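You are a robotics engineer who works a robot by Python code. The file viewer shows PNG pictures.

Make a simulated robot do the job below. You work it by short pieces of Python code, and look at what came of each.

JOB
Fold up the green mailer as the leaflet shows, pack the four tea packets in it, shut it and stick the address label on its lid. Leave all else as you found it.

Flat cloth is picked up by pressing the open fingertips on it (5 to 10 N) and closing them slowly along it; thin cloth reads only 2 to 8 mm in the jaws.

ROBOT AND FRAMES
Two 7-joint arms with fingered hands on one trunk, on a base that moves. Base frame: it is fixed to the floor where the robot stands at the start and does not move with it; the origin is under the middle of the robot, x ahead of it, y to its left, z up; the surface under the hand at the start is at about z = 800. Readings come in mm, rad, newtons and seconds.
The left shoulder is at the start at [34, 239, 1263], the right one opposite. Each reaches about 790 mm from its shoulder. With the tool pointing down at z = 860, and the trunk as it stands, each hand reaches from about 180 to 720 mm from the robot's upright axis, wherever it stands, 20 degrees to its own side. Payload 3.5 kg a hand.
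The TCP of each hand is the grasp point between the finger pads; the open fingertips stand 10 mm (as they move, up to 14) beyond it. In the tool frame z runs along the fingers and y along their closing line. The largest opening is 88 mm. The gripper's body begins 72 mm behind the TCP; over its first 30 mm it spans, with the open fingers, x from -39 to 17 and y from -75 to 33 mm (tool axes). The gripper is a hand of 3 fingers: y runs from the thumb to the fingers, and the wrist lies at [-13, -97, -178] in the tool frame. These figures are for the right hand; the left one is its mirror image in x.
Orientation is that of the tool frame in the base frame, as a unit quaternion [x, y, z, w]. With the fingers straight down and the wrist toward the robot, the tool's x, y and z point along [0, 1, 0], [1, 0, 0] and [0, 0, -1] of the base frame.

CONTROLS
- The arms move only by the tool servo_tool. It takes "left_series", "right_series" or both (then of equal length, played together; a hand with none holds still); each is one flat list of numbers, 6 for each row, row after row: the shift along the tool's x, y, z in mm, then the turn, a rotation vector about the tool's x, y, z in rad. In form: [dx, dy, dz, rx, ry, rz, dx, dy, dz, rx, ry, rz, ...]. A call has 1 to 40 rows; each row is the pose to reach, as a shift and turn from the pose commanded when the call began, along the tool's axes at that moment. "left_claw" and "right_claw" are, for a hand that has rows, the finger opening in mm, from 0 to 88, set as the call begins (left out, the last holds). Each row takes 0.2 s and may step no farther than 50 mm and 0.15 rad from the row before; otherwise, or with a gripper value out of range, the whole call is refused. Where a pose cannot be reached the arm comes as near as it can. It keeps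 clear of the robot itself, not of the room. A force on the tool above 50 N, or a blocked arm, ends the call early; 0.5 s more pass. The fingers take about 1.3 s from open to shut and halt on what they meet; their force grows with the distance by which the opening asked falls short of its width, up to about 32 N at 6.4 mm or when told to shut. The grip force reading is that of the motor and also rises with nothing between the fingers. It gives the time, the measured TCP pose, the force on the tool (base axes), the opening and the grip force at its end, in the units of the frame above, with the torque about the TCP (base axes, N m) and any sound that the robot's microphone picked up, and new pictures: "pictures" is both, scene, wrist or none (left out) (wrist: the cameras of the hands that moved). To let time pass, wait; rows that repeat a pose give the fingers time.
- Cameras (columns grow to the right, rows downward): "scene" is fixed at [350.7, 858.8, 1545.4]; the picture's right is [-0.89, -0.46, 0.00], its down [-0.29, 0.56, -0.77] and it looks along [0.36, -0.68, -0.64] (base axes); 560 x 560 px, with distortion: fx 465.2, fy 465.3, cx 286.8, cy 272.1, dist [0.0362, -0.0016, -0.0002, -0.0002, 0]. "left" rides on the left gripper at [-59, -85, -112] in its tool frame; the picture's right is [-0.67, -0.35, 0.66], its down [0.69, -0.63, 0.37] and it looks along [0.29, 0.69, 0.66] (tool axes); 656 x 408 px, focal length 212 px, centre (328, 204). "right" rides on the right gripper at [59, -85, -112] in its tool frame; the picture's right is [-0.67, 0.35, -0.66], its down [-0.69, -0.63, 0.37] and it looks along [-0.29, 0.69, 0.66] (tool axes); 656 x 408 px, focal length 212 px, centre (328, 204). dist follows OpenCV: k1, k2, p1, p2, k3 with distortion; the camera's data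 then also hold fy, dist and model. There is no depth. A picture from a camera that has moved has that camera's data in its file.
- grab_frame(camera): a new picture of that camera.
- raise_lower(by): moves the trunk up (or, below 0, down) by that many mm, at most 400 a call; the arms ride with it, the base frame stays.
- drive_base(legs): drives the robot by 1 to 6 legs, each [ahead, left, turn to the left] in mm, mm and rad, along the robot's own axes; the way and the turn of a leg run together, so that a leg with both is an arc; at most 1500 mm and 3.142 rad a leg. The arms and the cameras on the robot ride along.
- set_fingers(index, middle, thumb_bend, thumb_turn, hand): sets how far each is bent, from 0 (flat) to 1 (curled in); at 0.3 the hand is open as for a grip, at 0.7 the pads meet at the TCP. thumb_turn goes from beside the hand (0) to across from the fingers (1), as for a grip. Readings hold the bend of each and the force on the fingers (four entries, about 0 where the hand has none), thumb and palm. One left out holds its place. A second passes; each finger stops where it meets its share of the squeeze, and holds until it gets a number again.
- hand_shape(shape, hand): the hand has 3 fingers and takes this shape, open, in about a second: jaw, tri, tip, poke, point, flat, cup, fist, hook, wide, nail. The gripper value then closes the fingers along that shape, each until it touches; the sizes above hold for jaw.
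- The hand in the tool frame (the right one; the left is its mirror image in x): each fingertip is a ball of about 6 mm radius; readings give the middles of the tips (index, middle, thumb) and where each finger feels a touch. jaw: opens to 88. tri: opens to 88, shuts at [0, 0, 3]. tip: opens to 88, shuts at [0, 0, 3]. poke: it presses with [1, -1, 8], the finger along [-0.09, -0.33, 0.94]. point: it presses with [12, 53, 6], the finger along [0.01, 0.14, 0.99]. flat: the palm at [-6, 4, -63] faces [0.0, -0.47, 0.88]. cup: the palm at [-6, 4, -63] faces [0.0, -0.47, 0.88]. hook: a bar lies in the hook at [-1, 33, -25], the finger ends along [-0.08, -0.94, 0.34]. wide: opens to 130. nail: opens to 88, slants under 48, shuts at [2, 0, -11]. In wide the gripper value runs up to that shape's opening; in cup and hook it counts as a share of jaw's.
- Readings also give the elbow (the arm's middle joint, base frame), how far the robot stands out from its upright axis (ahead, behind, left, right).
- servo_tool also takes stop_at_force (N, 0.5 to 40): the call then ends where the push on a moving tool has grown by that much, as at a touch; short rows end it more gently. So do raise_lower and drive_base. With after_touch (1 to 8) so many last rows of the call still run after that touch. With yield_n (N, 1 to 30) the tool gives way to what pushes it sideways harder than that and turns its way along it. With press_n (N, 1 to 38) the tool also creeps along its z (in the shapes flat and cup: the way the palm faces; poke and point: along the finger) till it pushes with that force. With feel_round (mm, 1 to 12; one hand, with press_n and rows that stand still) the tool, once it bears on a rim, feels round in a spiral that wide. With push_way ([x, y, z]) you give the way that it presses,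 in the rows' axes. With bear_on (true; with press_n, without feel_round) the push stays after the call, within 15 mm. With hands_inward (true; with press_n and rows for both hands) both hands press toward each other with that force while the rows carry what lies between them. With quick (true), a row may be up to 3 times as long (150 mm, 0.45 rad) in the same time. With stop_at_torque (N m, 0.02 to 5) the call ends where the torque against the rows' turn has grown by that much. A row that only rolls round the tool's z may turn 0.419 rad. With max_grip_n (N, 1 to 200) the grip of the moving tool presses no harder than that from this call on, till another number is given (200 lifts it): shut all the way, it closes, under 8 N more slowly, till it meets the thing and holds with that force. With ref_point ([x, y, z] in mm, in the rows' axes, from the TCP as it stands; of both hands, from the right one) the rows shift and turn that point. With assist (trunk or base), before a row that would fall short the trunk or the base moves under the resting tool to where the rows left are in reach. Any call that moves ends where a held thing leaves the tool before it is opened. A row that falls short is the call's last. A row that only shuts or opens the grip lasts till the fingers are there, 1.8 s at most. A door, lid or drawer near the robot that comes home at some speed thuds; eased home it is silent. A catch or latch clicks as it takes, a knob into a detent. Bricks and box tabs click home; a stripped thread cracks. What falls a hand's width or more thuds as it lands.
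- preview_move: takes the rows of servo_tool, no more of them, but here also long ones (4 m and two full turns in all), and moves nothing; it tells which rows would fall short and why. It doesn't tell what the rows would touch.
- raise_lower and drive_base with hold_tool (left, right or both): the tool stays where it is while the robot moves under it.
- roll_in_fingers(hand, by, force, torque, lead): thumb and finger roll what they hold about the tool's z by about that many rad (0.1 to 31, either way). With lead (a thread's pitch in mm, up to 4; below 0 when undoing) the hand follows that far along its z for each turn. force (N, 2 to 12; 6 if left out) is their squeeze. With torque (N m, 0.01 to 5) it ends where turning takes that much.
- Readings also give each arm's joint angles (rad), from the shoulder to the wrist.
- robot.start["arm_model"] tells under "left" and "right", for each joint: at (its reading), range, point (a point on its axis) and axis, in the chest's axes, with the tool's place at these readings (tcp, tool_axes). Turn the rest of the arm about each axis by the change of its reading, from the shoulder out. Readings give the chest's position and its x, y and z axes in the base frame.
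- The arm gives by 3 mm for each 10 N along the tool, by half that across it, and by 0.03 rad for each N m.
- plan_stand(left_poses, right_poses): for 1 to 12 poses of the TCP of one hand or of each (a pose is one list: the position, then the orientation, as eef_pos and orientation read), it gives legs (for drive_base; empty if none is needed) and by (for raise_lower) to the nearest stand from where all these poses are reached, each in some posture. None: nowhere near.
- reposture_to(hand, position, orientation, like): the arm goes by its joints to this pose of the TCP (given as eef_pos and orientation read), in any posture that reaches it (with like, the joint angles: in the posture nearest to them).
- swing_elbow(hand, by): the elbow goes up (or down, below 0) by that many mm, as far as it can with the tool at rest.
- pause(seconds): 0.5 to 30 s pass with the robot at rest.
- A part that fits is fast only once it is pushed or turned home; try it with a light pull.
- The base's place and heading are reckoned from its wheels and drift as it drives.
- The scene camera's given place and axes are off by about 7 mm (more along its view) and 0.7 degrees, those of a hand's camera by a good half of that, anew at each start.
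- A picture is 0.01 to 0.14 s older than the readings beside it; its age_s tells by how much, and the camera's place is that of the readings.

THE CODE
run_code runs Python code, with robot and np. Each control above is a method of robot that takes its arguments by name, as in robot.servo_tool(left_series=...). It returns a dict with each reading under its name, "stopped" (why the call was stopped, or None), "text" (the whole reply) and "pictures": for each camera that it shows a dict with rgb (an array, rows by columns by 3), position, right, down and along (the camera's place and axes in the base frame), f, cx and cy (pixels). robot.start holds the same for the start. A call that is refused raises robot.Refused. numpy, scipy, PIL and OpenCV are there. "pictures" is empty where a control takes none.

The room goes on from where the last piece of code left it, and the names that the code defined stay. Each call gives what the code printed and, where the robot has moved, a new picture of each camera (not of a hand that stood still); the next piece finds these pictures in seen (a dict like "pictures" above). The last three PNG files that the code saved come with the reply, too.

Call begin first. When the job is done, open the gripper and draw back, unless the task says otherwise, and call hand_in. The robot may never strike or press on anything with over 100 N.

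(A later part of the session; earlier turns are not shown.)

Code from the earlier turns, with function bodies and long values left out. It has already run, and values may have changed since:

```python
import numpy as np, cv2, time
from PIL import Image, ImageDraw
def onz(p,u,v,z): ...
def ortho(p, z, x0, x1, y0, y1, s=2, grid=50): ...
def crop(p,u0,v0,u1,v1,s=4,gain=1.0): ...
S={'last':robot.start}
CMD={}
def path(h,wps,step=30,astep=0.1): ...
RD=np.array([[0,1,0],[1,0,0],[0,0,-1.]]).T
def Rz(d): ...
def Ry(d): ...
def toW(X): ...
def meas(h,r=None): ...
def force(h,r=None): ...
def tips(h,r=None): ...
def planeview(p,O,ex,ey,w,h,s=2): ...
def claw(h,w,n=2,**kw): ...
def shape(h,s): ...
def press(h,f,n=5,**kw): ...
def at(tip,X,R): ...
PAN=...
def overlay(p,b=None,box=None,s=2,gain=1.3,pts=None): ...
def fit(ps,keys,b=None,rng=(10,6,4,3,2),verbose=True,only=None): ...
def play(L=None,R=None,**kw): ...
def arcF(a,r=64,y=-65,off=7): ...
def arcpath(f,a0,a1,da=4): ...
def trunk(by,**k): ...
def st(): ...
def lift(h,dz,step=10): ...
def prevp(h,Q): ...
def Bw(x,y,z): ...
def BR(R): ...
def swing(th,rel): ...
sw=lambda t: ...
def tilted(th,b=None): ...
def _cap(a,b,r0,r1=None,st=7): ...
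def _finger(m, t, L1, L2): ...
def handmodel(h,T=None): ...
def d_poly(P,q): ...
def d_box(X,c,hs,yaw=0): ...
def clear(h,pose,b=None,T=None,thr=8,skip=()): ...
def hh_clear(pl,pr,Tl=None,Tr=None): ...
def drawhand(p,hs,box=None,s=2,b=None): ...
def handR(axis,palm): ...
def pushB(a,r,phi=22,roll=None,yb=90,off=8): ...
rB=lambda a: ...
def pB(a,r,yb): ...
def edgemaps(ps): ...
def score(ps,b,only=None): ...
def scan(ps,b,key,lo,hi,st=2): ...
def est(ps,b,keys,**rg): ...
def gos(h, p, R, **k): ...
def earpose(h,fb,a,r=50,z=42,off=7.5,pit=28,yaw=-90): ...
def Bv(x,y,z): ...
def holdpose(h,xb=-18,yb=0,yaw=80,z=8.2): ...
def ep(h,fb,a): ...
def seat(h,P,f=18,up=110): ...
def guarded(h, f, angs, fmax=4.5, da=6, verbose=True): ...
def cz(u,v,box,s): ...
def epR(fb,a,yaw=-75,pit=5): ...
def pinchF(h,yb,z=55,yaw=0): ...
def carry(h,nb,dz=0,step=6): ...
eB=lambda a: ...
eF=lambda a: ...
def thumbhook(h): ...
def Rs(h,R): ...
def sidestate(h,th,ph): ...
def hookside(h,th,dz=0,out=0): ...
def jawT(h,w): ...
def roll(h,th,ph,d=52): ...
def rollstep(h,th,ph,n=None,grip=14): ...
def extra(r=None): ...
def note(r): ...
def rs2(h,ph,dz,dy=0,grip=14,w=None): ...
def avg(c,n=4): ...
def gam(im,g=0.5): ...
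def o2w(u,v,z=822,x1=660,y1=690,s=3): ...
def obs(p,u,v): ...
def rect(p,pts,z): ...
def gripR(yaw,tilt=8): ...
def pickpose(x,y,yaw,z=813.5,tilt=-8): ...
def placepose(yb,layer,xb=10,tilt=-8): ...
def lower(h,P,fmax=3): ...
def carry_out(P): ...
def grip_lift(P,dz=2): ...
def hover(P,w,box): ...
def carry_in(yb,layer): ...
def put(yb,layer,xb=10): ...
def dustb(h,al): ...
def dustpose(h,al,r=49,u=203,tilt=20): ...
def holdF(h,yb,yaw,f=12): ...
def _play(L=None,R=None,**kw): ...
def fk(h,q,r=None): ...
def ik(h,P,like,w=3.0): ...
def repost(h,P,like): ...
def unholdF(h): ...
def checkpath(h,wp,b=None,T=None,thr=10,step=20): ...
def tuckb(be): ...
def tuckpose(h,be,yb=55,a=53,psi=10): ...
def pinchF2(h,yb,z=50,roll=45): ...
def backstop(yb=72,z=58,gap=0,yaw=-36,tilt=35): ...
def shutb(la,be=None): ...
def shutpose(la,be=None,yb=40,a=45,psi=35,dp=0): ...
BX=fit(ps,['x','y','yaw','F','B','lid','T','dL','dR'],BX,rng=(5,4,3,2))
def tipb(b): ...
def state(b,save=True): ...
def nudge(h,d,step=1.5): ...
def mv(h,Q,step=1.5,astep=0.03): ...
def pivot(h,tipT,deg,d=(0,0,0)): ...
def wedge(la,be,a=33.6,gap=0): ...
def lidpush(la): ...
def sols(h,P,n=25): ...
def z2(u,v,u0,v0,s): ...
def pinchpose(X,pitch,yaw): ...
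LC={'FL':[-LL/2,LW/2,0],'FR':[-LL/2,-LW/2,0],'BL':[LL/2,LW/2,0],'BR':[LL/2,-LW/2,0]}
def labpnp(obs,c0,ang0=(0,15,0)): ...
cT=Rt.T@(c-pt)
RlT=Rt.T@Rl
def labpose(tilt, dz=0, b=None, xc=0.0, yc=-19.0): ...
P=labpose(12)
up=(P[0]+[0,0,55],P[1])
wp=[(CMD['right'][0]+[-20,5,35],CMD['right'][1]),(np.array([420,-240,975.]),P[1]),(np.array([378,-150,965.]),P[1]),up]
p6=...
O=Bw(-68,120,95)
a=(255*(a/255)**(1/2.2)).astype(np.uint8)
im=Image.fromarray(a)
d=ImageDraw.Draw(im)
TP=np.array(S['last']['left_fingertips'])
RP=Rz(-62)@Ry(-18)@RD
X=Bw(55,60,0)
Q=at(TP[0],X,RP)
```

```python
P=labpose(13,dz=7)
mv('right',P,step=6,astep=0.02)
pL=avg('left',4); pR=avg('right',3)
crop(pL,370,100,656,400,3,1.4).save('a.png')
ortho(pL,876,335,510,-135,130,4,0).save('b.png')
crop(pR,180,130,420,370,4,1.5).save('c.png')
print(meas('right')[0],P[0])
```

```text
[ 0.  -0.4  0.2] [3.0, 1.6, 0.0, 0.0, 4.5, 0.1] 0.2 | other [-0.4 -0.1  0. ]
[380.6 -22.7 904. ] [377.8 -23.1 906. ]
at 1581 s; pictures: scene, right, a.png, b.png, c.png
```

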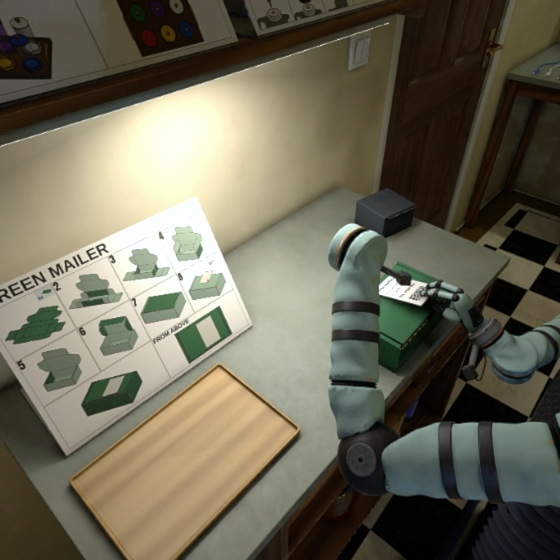

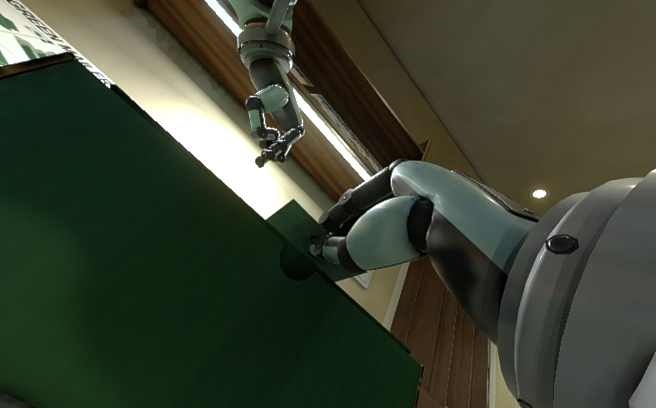

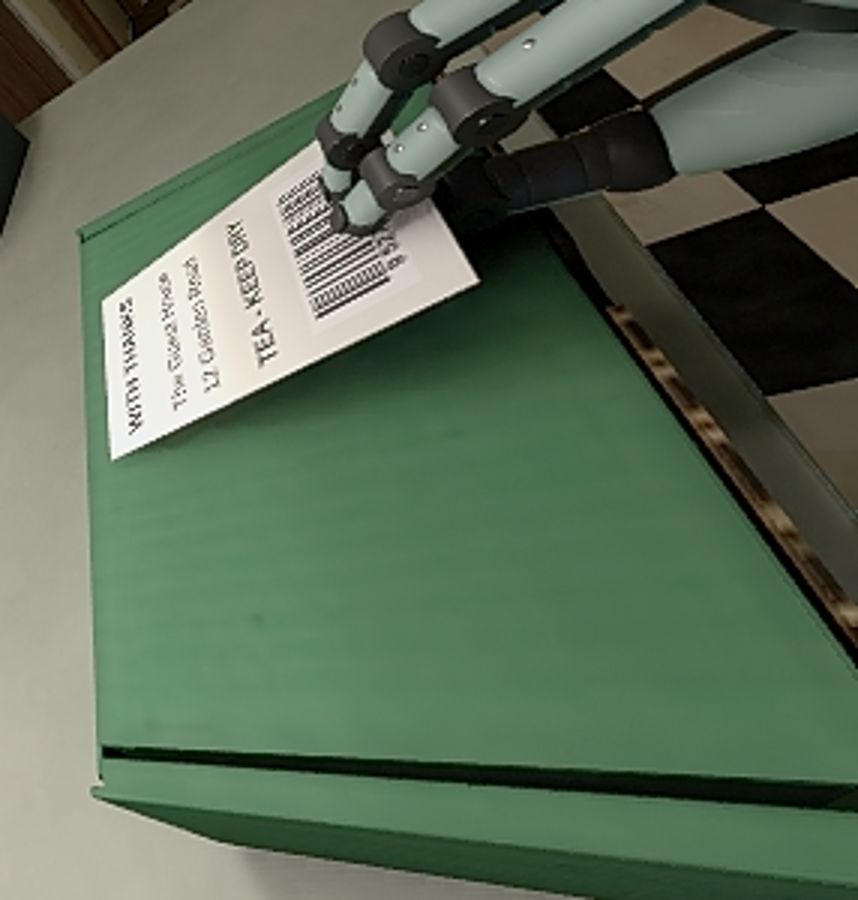

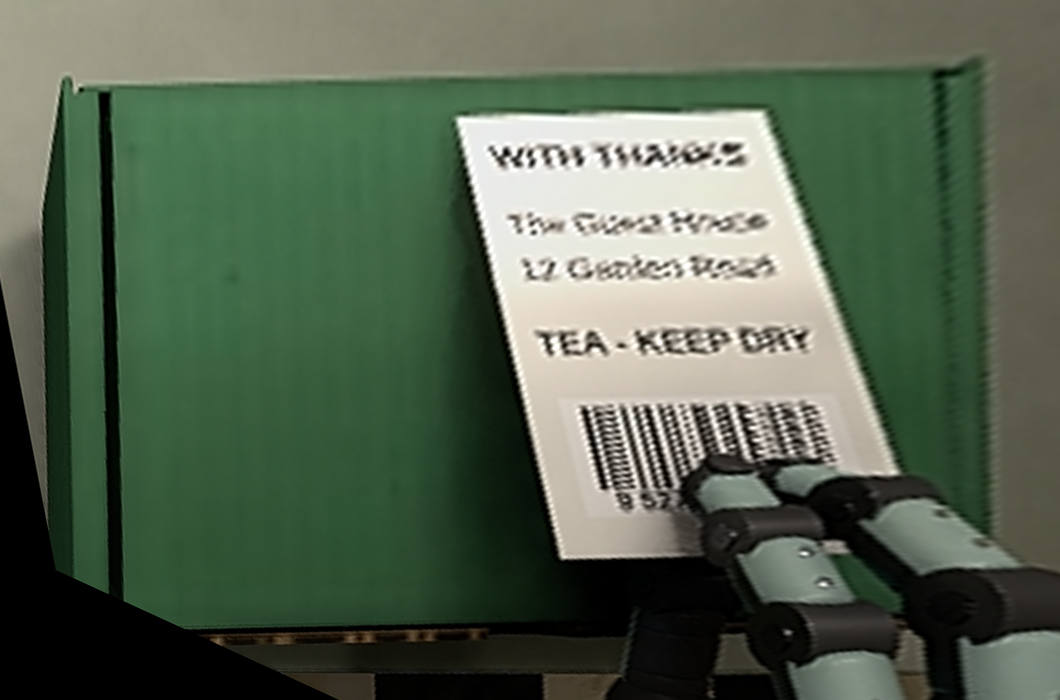

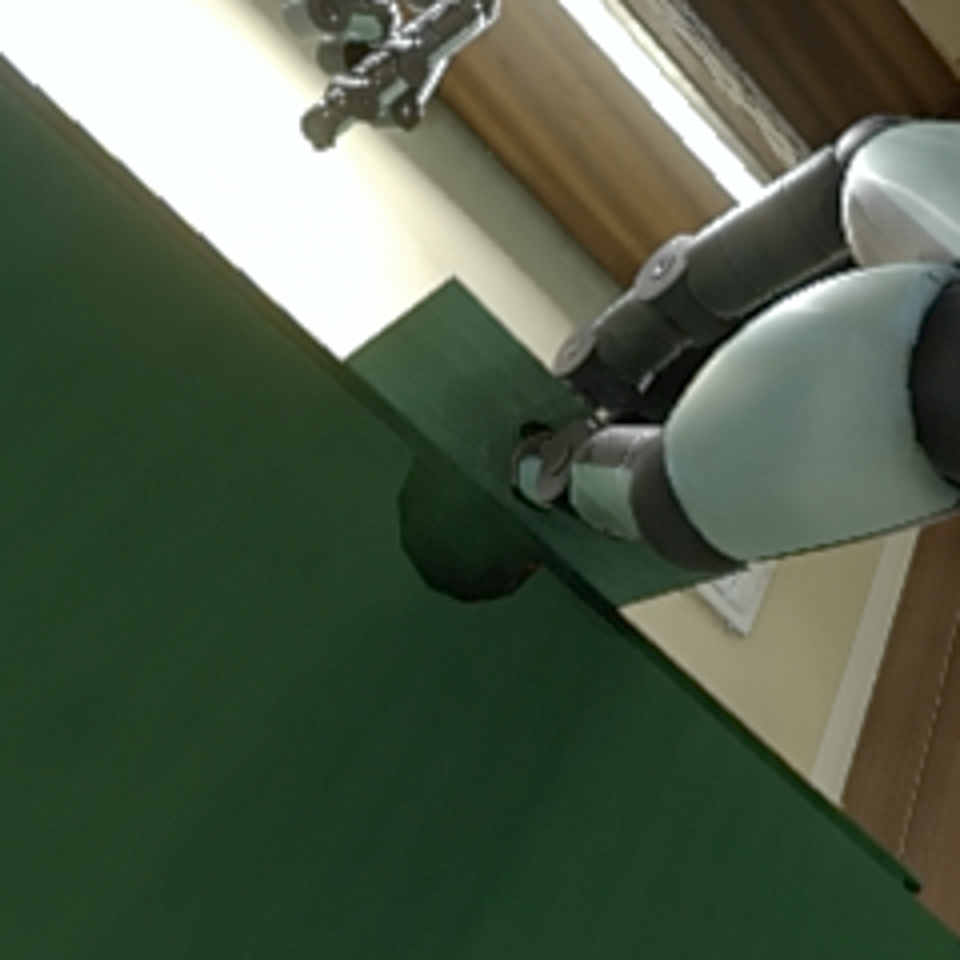

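```python
def labnow():
    pt,Rt=meas('right'); c=pt+Rt@cT; R=Rt@RlT
    return {k:c+R@np.array(v) for k,v in LC.items()}
print(labnow()); print(toW(S['last']['right_elbow']),S['last']['right_joint angles'],toW(S['last']['chest position']))
ob=[(pL,k,z2(*uv,370,100,3)) for k,uv in dict(FL=(480,284),BL=(111,460),BR=(102,301)).items()]
c,Rl=labpnp(ob,[420,-20,892],(0,13,1.3))
b2=fit([pL],['x','y','z','yaw'],dict(BX,lid=89.3),rng=(5,4,3,2))
print({k:(c+Rl@np.array(v)-[b2['x'],b2['y'],b2['z']])@Rz(b2['yaw']) for k,v in LC.items()})
overlay(pL,b2,(370,100,656,400),3).save('a.png')
```

```text
{'FL': array([369.6,  16.9, 906.6]), 'FR': array([371.3, -59.3, 906.7]), 'BL': array([481.7,  19.3, 880.7]), 'BR': array([483.3, -56.8, 880.8])}
[ 102.2 -318.   812.1] [0.499, 0.386, -1.082, 2.011, -1.157, -1.459, 1.92] [ -45.4    1.5 1092. ]
centre [425.9 -22.7 891.9] roll,pitch,yaw [-0.4 15.4  0.7] res [-0. -0.  0.  0.  0.  0.]
fit {'x': 420.1, 'y': -0.3, 'z': 805.4, 'yaw': 1.3} n 353 {} med 0.06
{'FL': array([-49.8,  16.2, 101.6]), 'FR': array([-50.5, -60. , 102.1]), 'BL': array([61.1, 14.9, 71.1]), 'BR': array([ 60.4, -61.2,  71.6])}
at 1581 s; pictures: a.png
```

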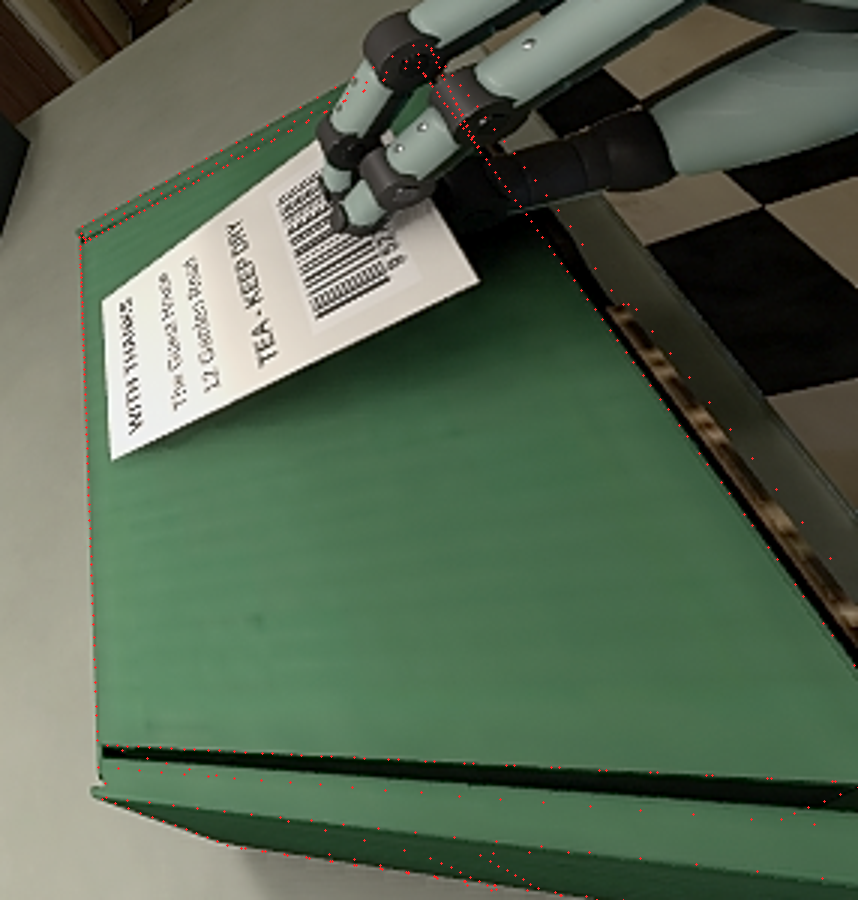

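```python
p,R=CMD['right']; mv('right',(p+[0,0,4],R),step=1.5)
far=np.array([481,-20,880.]); Rr=Rz(0.5)
p,R=CMD['right']; mv('right',(far+Rr@(p-far)+[-2.5,1.5,0],Rr@R),step=1.0)
print(meas('right')[0],CMD['right'][0])
pL=avg('left',4); pR=avg('right',3)
crop(pL,370,100,656,400,3,1.4).save('a.png')
ortho(pL,878,335,510,-135,130,4,0).save('b.png')
crop(pR,180,130,420,370,4,1.5).save('c.png')
```

```text
[-0.1 -0.  -0. ] [3.0, 1.6, 0.1, 0.1, 4.6, 0.0] 0.2 | other [0.3 0.5 0.6]
[-0.1 -0.  -0.4] [3.0, 1.7, 0.0, 0.1, 4.7, 0.1] 0.2 | other [-0.5 -0.1 -0.1]
[377.7 -20.9 908.3] [375.3 -22.5 910. ]
at 1584 s; pictures: scene, right, a.png, b.png, c.png
```

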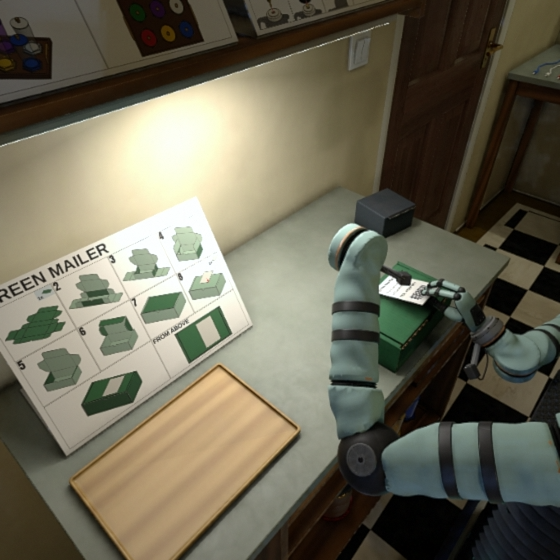

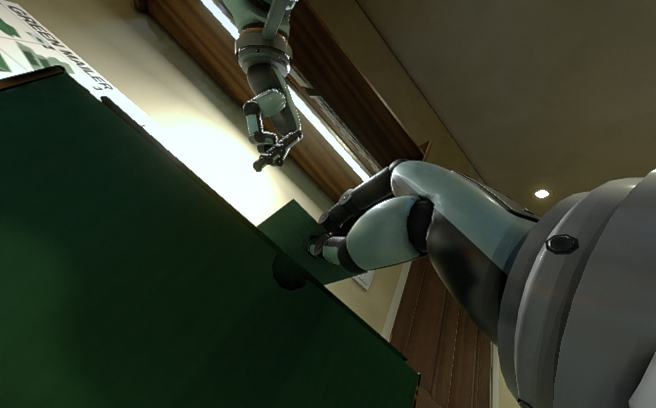

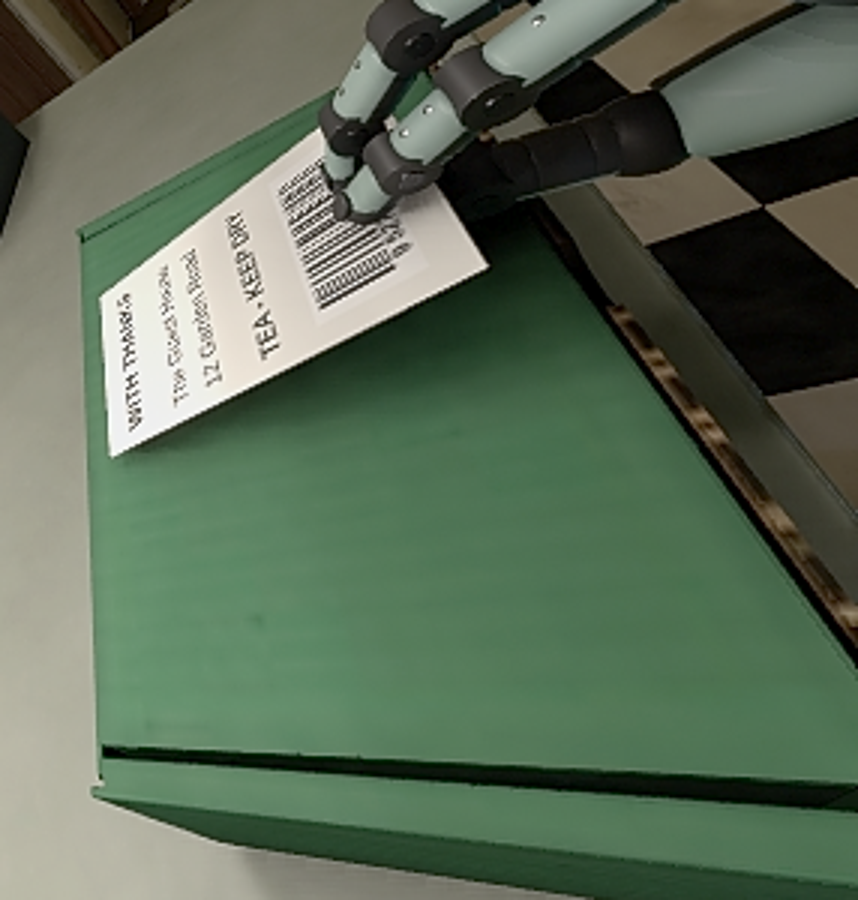

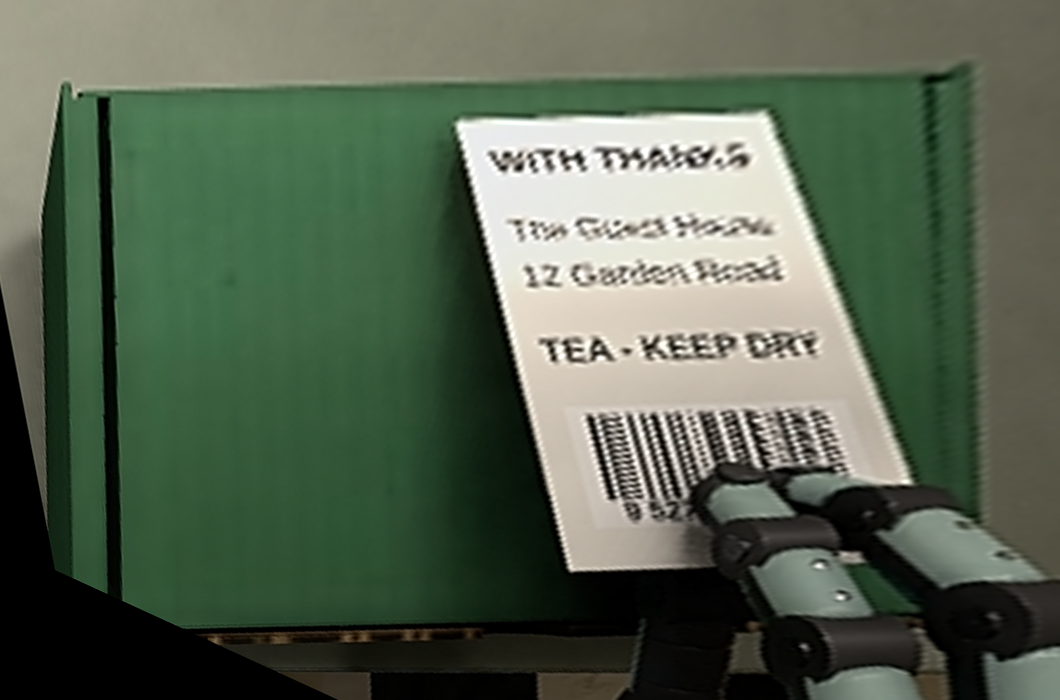

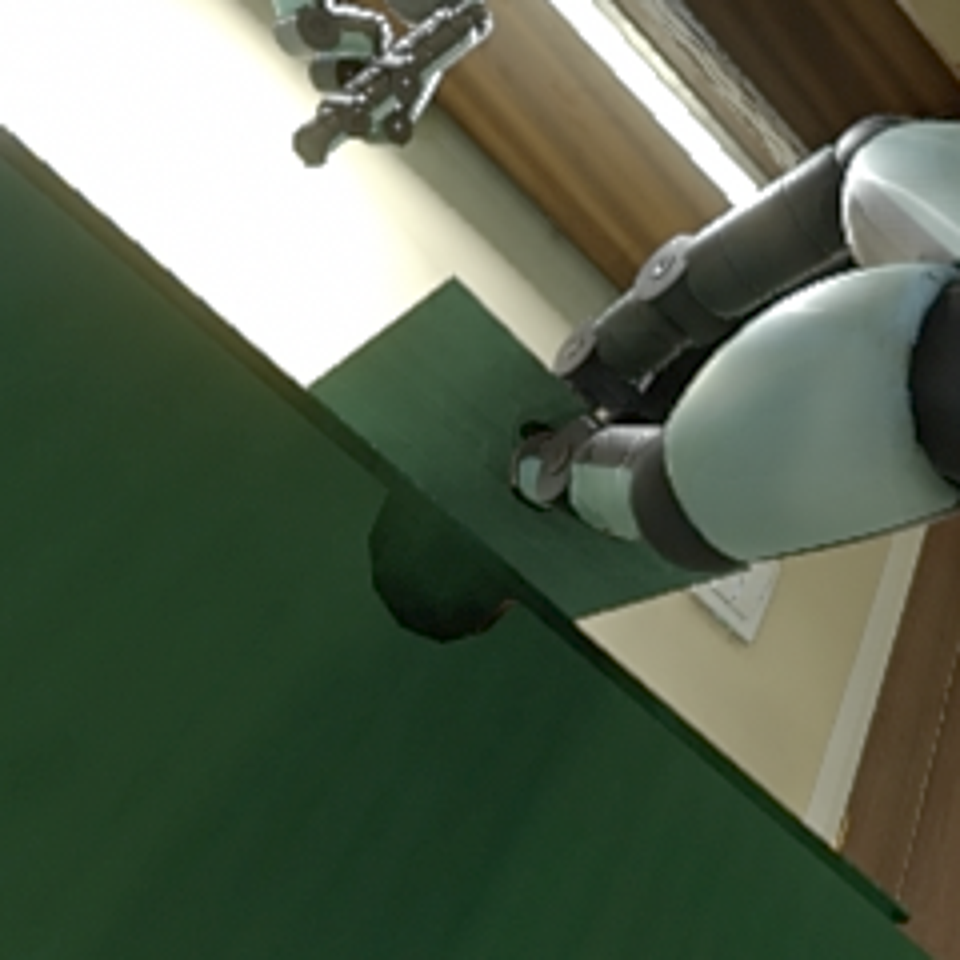

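```python
print(pL['position'])
for z in (882,884,886):
    a_=onz(pL,*z2(110,457,370,100,3),z); c_=onz(pL,*z2(99,298,370,100,3),z); print(z,a_,c_,np.linalg.norm(a_-c_))
p,R=CMD['right']
for dz in (3,6,8):
    mv('right',(p+[0,0,-dz],R),step=1.0)
print(meas('right')[0])
pL=avg('left',4); pR=avg('right',3)
crop(pL,370,100,656,400,3,1.4).save('a.png')
ortho(pL,878,335,510,-135,130,4,0).save('b.png')
crop(pR,180,130,420,370,4,1.5).save('c.png')
```

```text
[ 367.1  134.  1061.1]
882 [477.6  18.4 882. ] [480.  -57.2 882. ] 75.62231472492925
884 [476.4  19.7 884. ] [478.8 -55.  884. ] 74.77791753915507
886 [475.2  21.  886. ] [477.5 -52.9 886. ] 73.93352035338094
[-0.2  0.2  0.4] [3.0, 1.6, 0.0, 0.0, 4.5, 0.1] 0.2 | other [ 0.1 -0.1  0.2]
[-0.5  0.   0. ] [3.0, 1.7, 0.0, 0.0, 4.6, 0.0] 0.2 | other [-0.1  0.3 -0.7]
[-0.2 -0.   0.2] [3.0, 1.8, 0.0, 0.0, 4.6, 0.0] 0.2 | other [ 0.1 -0.4 -0.6]
[377.1 -22.4 901.6]
at 1588 s; pictures: scene, right, a.png, b.png, c.png
```

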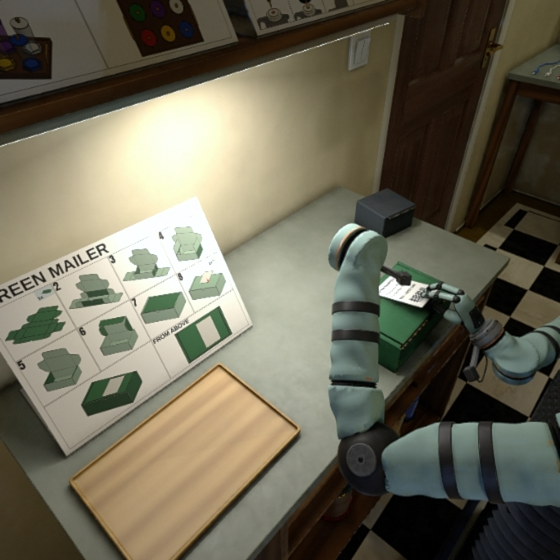

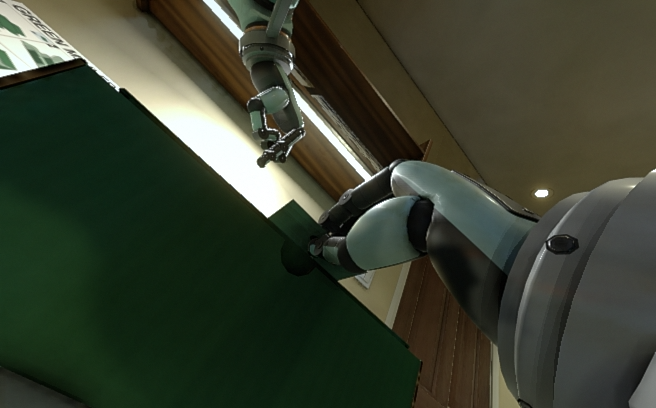

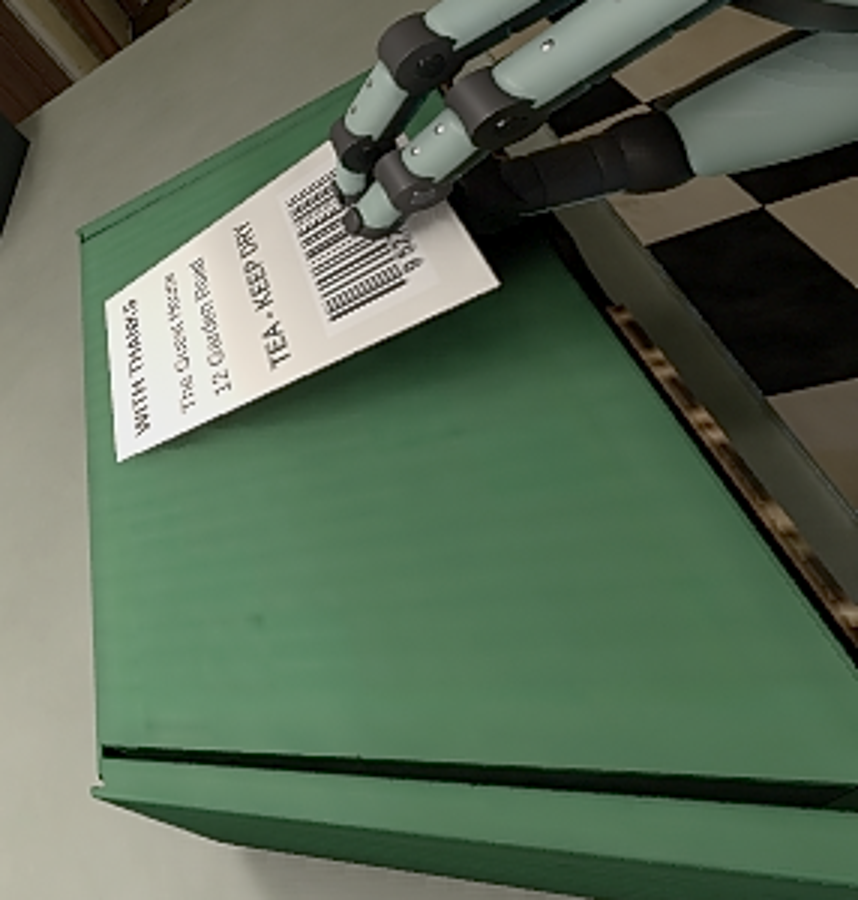

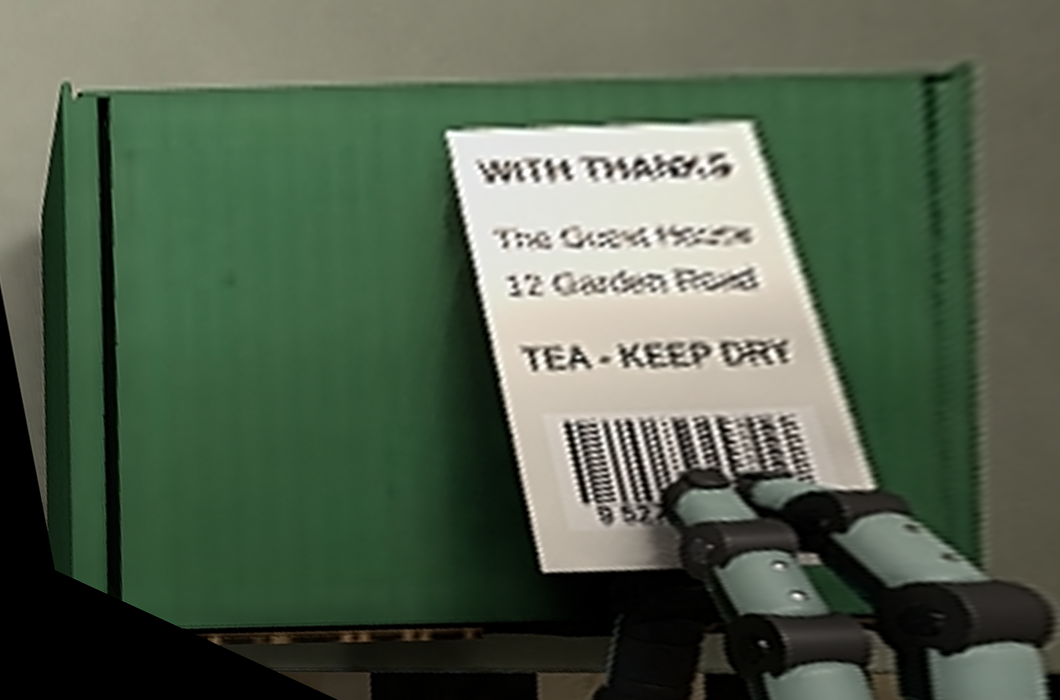

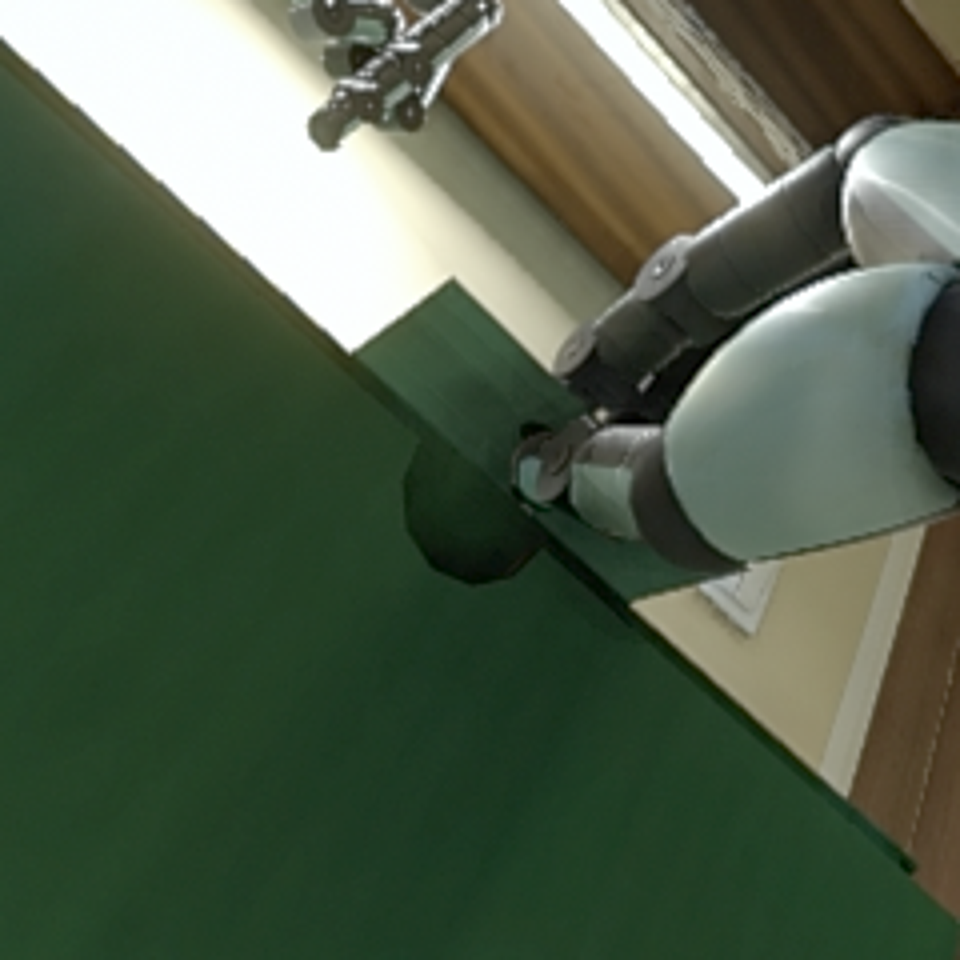

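```python
TP=np.array(S['last']['left_fingertips'])
Q1=at(TP[0],[472.5,-19.5,925],RP); Q2=at(TP[0],[472.5,-19.5,892],RP)
print(hh_clear(Q2,CMD['right'],TP,np.array(S['last']['right_fingertips'])),prevp('left',[Q1,Q2]))
mv('left',Q1,step=12); mv('left',Q2,step=5)
print(tips('left')[0],meas('right')[0])
pL=avg('left',3); crop(pL,280,100,580,370,3,1.4).save('a.png')
```

```text
(66, 'thenar', 'indextip') every row is in reach
[-0.1 -0.1  0.3] [0.0, 0.0, 0.0, 0.1, 0.1, 0.0] 0.0 | other [ 0.2 -1.1  0.5]
[0.2 0.2 0.1] [0.1, 0.0, 0.0, 0.0, 0.1, 0.1] 0.0 | other [-0.2  0.1  0.4]
[470.9 -21.  893.2] [377.1 -22.6 901.6]
at 1593 s; pictures: scene, left, a.png
```

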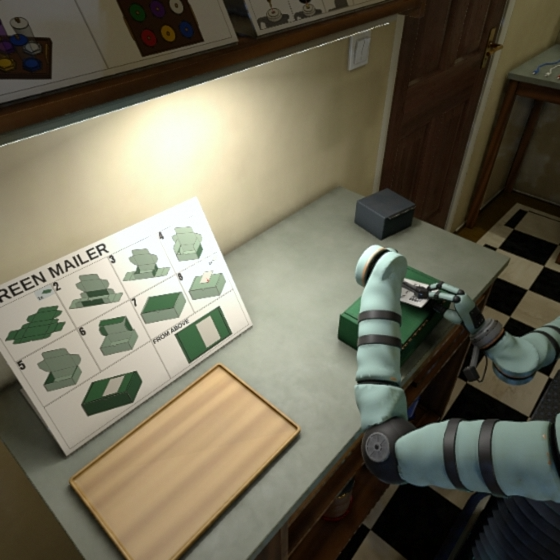

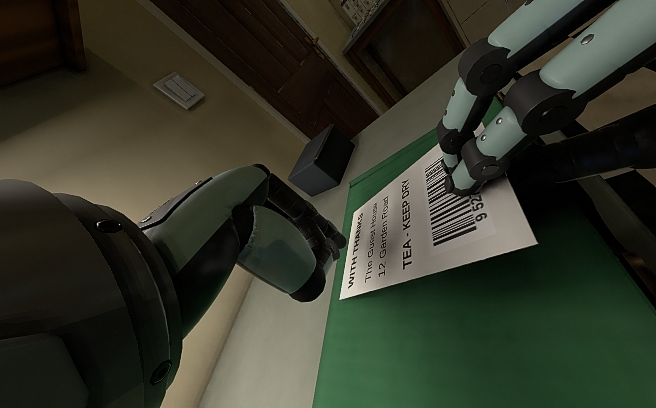

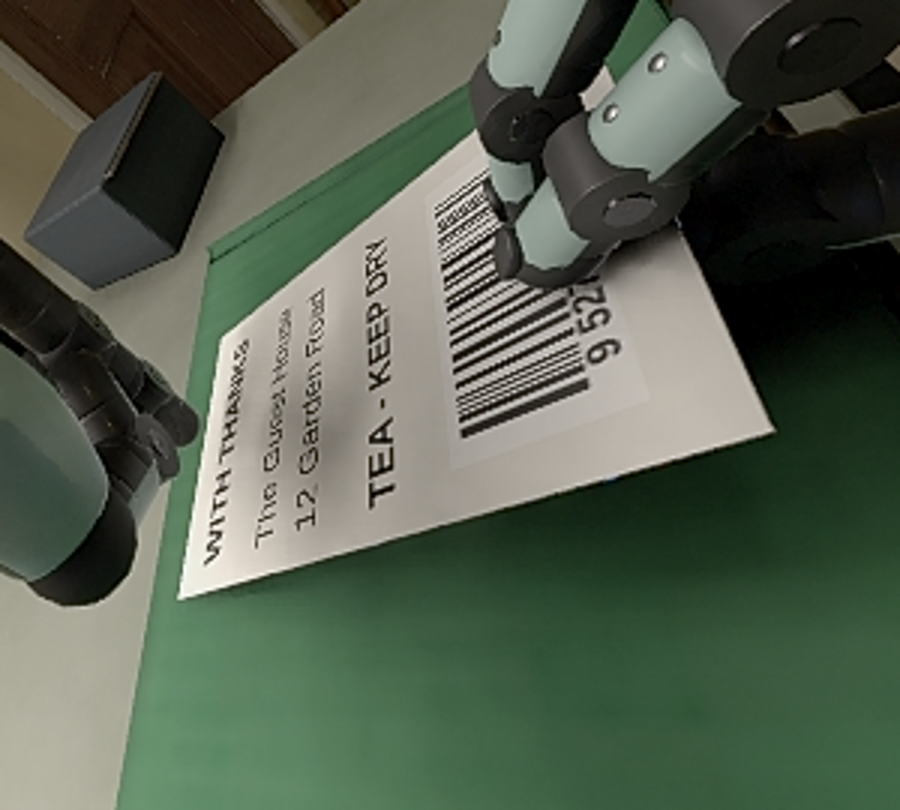

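```python
p,R=CMD['left']
for dz in (4,6,7,8,9,10,11,12):
    F=mv('left',(p+[0,0,-dz],R),step=1.0); print('   ',dz,tips('left')[0],S['last']['right_finger forces'])
    if S['last']['left_finger forces'][0]>0.8: break
pL=avg('left',3); crop(pL,280,100,580,370,3,1.4).save('a.png')
```

```text
[ 0.2 -0.4 -0.3] [0.0, 0.1, 0.0, 0.0, 0.0, 0.0] 0.0 | other [-0.2  0.4  0.1]
    4 [471.3 -21.9 888.6] [3.4, 1.8, 0.1, 0.0, 5.2, 0.1]
[ 0.2 -0.2 -0.3] [0.0, 0.1, 0.1, 0.1, 0.0, 0.0] 0.0 | other [-0.3  0.8 -0.1]
    6 [471.8 -22.7 885.4] [3.3, 1.7, 0.0, 0.0, 5.1, 0.0]
[0.3 0.  0.1] [0.0, 0.0, 0.0, 0.0, 0.0, 0.0] 0.0 | other [-0.6 -0.2 -0.5]
    7 [471.8 -22.8 885.5] [3.3, 1.7, 0.1, 0.0, 5.1, 0.0]
[-0.3 -0.   0.9] [0.7, 0.0, 0.0, 0.1, 0.1, 0.1] 0.0 | other [-0.  -1.  -0.5]
    8 [470.1 -21.5 884. ] [3.5, 1.6, 0.1, 0.0, 5.1, 0.0]
[1.3 0.3 3.8] [3.5, 0.1, 0.0, 0.1, 0.1, 0.0] 0.0 | other [ 0.4 -0.3 -1.3]
    9 [471.  -23.5 884.4] [3.3, 1.5, 0.0, 0.1, 5.3, 0.0]
at 1598 s; pictures: scene, left, a.png
```

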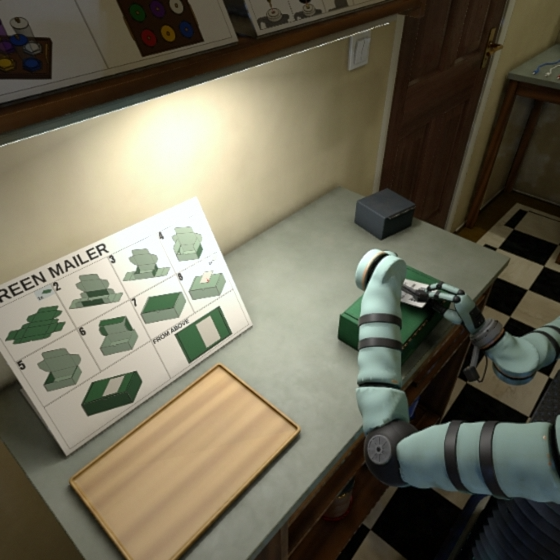

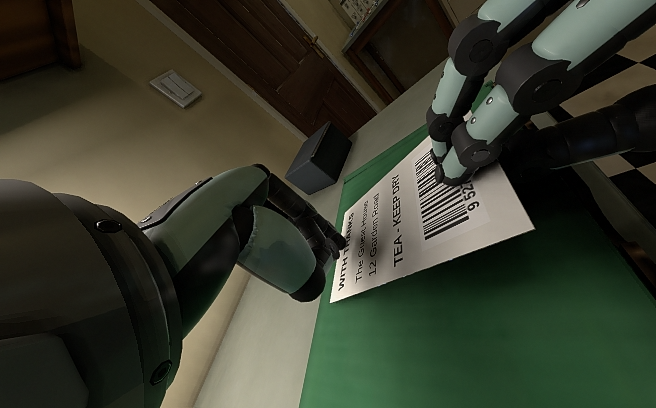

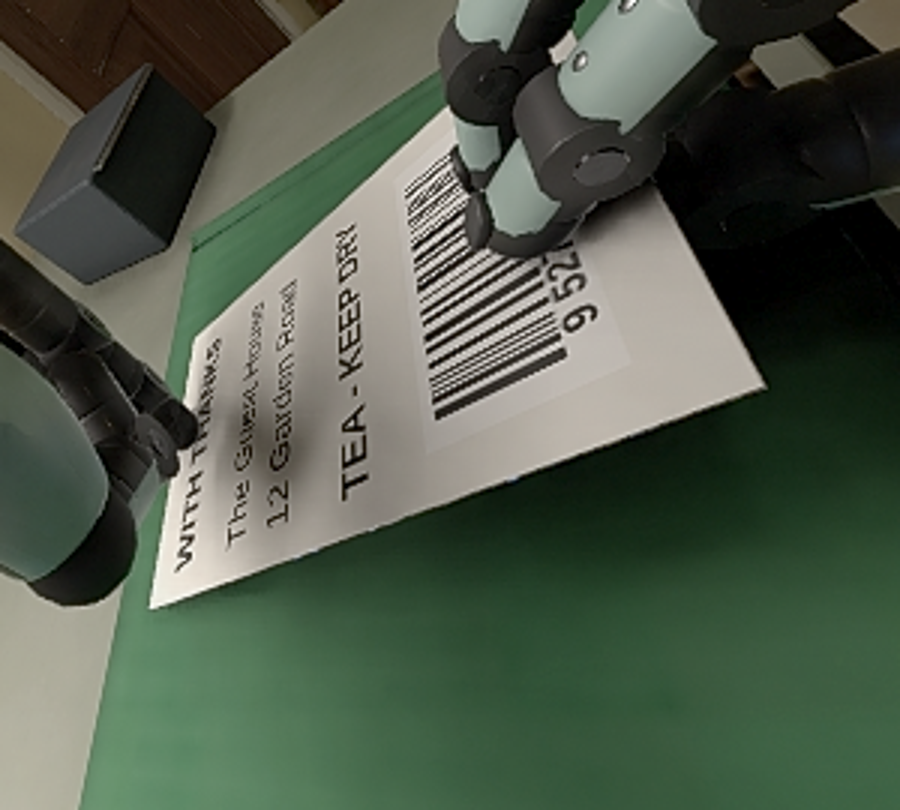

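```python
press('left',2.5,5); print(force('left'),S['last']['left_finger forces'],tips('left')[0])
p,R=CMD['right']
play(R=path('right',[(p+[0,0,2],R)],0.5),right_claw=8); claw('right',8,3)
print(S['last']['right_gripper_width'],S['last']['right_finger forces'],force('right'),'|',S['last']['left_finger forces'],tips('right'))
pL=avg('left',3); crop(pL,280,100,580,370,3,1.4).save('a.png')
```

```text
[ 0.1 -0.4  2.6] [3.2, 0.0, 0.0, 0.1, 0.1, 0.1] [469.8 -21.  883.1]
6.2 [0.0, 0.1, 0.0, 0.1, 0.5, 0.1] [-0.7 -0.1  0.8] | [2.6, 0.0, 0.0, 0.0, 0.0, 0.0] [[382.1 -17.1 911.5]
 [383.  -31.9 912. ]
 [379.4 -23.1 893.1]]
at 1602 s; pictures: scene, right, a.png
```

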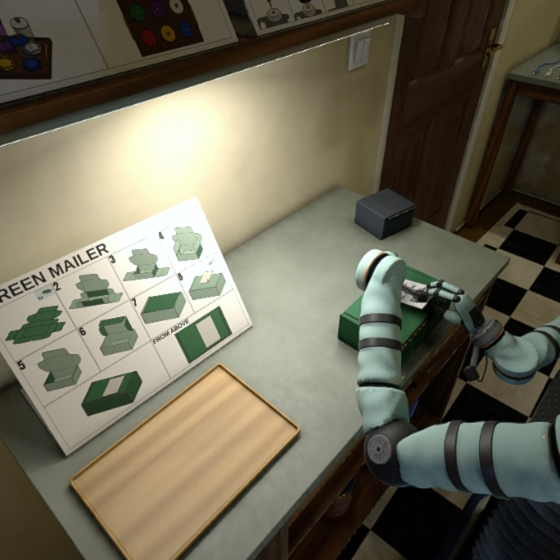

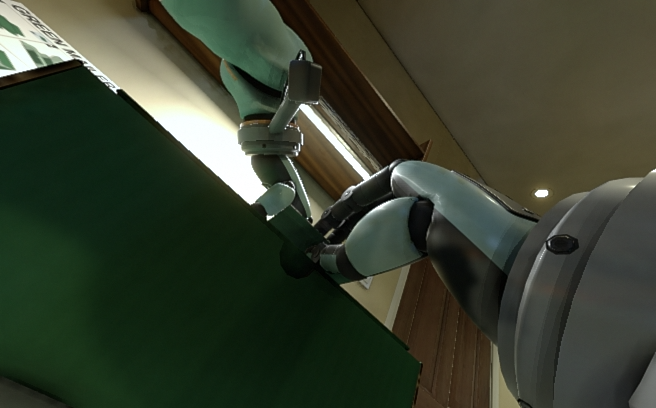

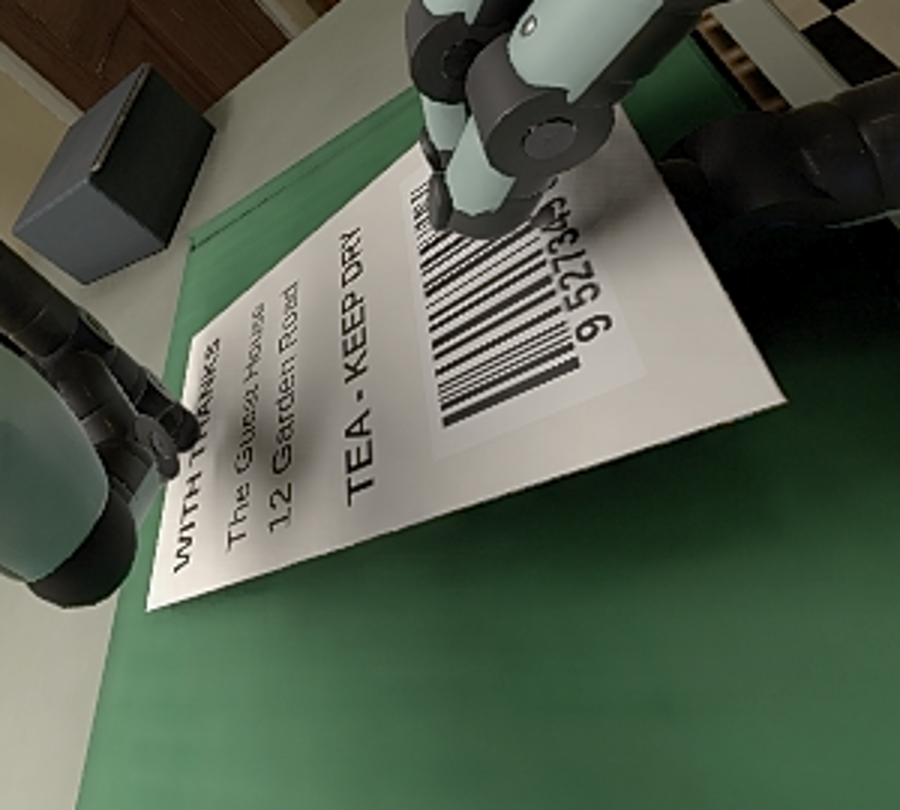

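```python
p,R=CMD['right']
for dx,dz in ((6,0),(12,-1),(17,-3),(21,-5),(26,-6)):
    F=mv('right',(p+[-dx,0,dz],R),step=1.0); print('    ',tips('right')[2],S['last']['left_finger forces'][0],tips('left')[0])
    if np.linalg.norm(F)>3: break
pL=avg('left',3); crop(pL,280,100,600,400,3,1.4).save('a.png')
```

```text
[ 0. -0. -0.] [0.0, 0.0, 0.0, 0.0, 0.1, 0.0] 6.2 | other [-0.5  1.   2. ]
     [371.6 -22.2 893.1] 2.3 [469.8 -23.8 882.5]
[-0.1  0.  -0.2] [0.0, 0.0, 0.1, 0.0, 0.1, 0.0] 6.2 | other [-0.7  1.1  2.2]
     [366.8 -23.7 890.6] 2.0 [472.5 -24.8 883.3]
[-0.2 -0.1  0.2] [0.0, 0.1, 0.0, 0.0, 0.0, 0.1] 6.2 | other [0.7 0.6 2.7]
     [363.6 -23.8 889.7] 2.0 [472.3 -24.9 883.2]
[0.2 0.1 0.3] [0.0, 0.0, 0.1, 0.1, 0.6, 0.0] 7.3 | other [-0.9 -1.2  2.2]
     [356.6 -23.  888. ] 2.2 [472.6 -23.6 882.7]
[0.  0.1 0.3] [0.0, 0.0, 0.1, 0.0, 0.0, 0.0] 9.5 | other [-0.2 -0.1  3.3]
     [352.2 -23.3 887. ] 3.6 [468.9 -26.5 883.1]
at 1613 s; pictures: scene, right, a.png
```

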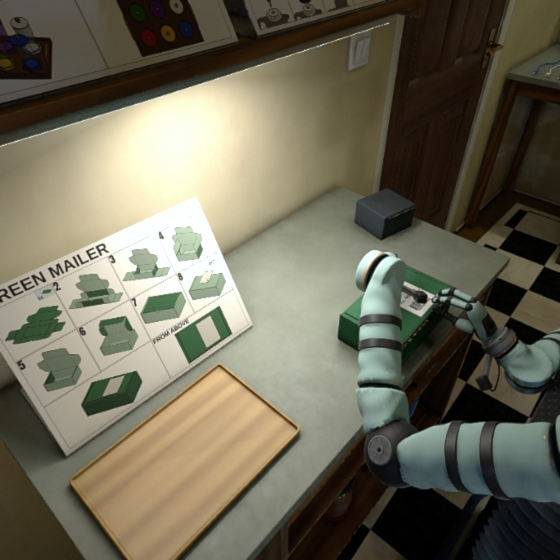

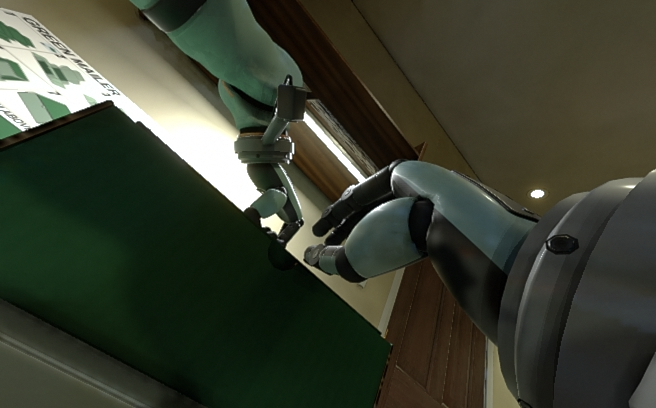

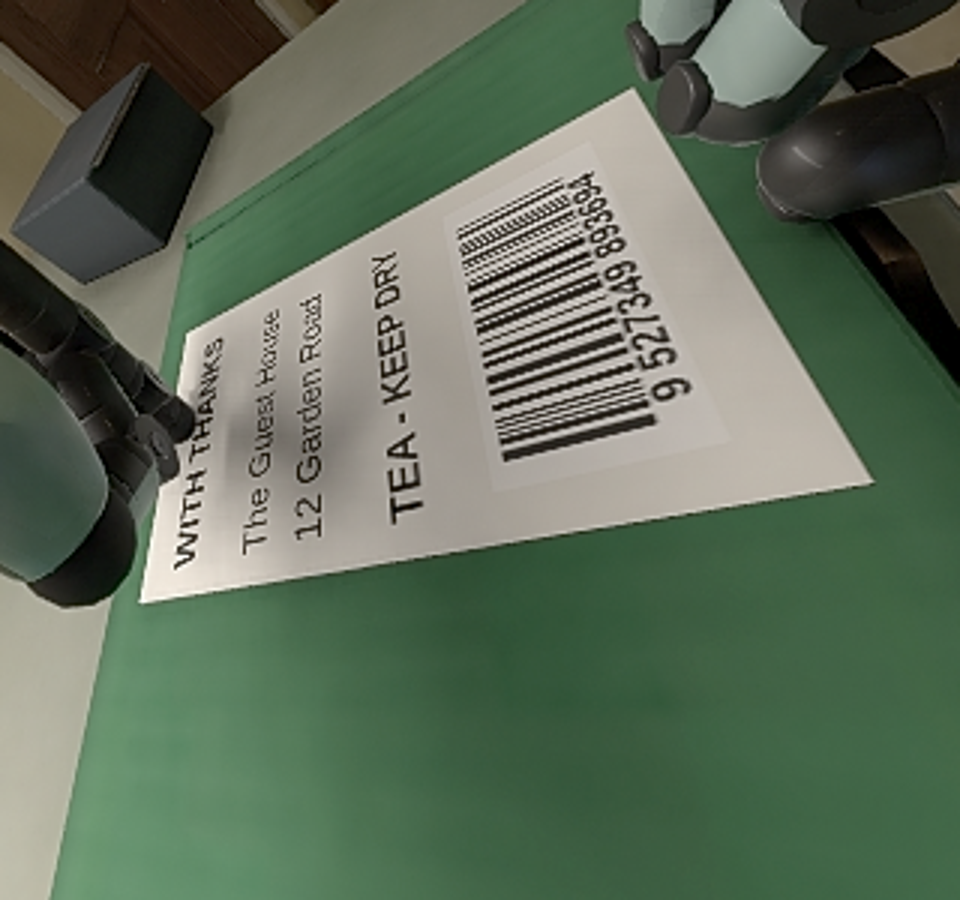

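```python
lift('left',25,4)
p,R=CMD['right']
wp=[(p+[-10,-10,25],R),(p+[-10,-150,70],R)]
print(prevp('right',wp))
for Q in wp: mv('right',Q,step=12)
Q=at(TP[0],[475,40,960],RP); mv('left',Q,step=15)
pL=avg('left',4)
ortho(pL,878,335,510,-135,130,4,0).save('b.png')
```

```text
every row is in reach
[-0.   0.1 -0.1] [0.0, 0.1, 0.1, 0.0, 0.0, 0.0] 9.5 | other [ 0.5 -0.6 -0.2]
[0.  0.1 0. ] [0.0, 0.1, 0.0, 0.1, 0.0, 0.0] 9.5 | other [-0.1 -0.3 -0.2]
[ 0.3 -0.1  0.1] [0.1, 0.0, 0.0, 0.1, 0.0, 0.1] 0.0 | other [-0.  -0.3 -0.4]
at 1623 s; pictures: scene, right, left, b.png
```

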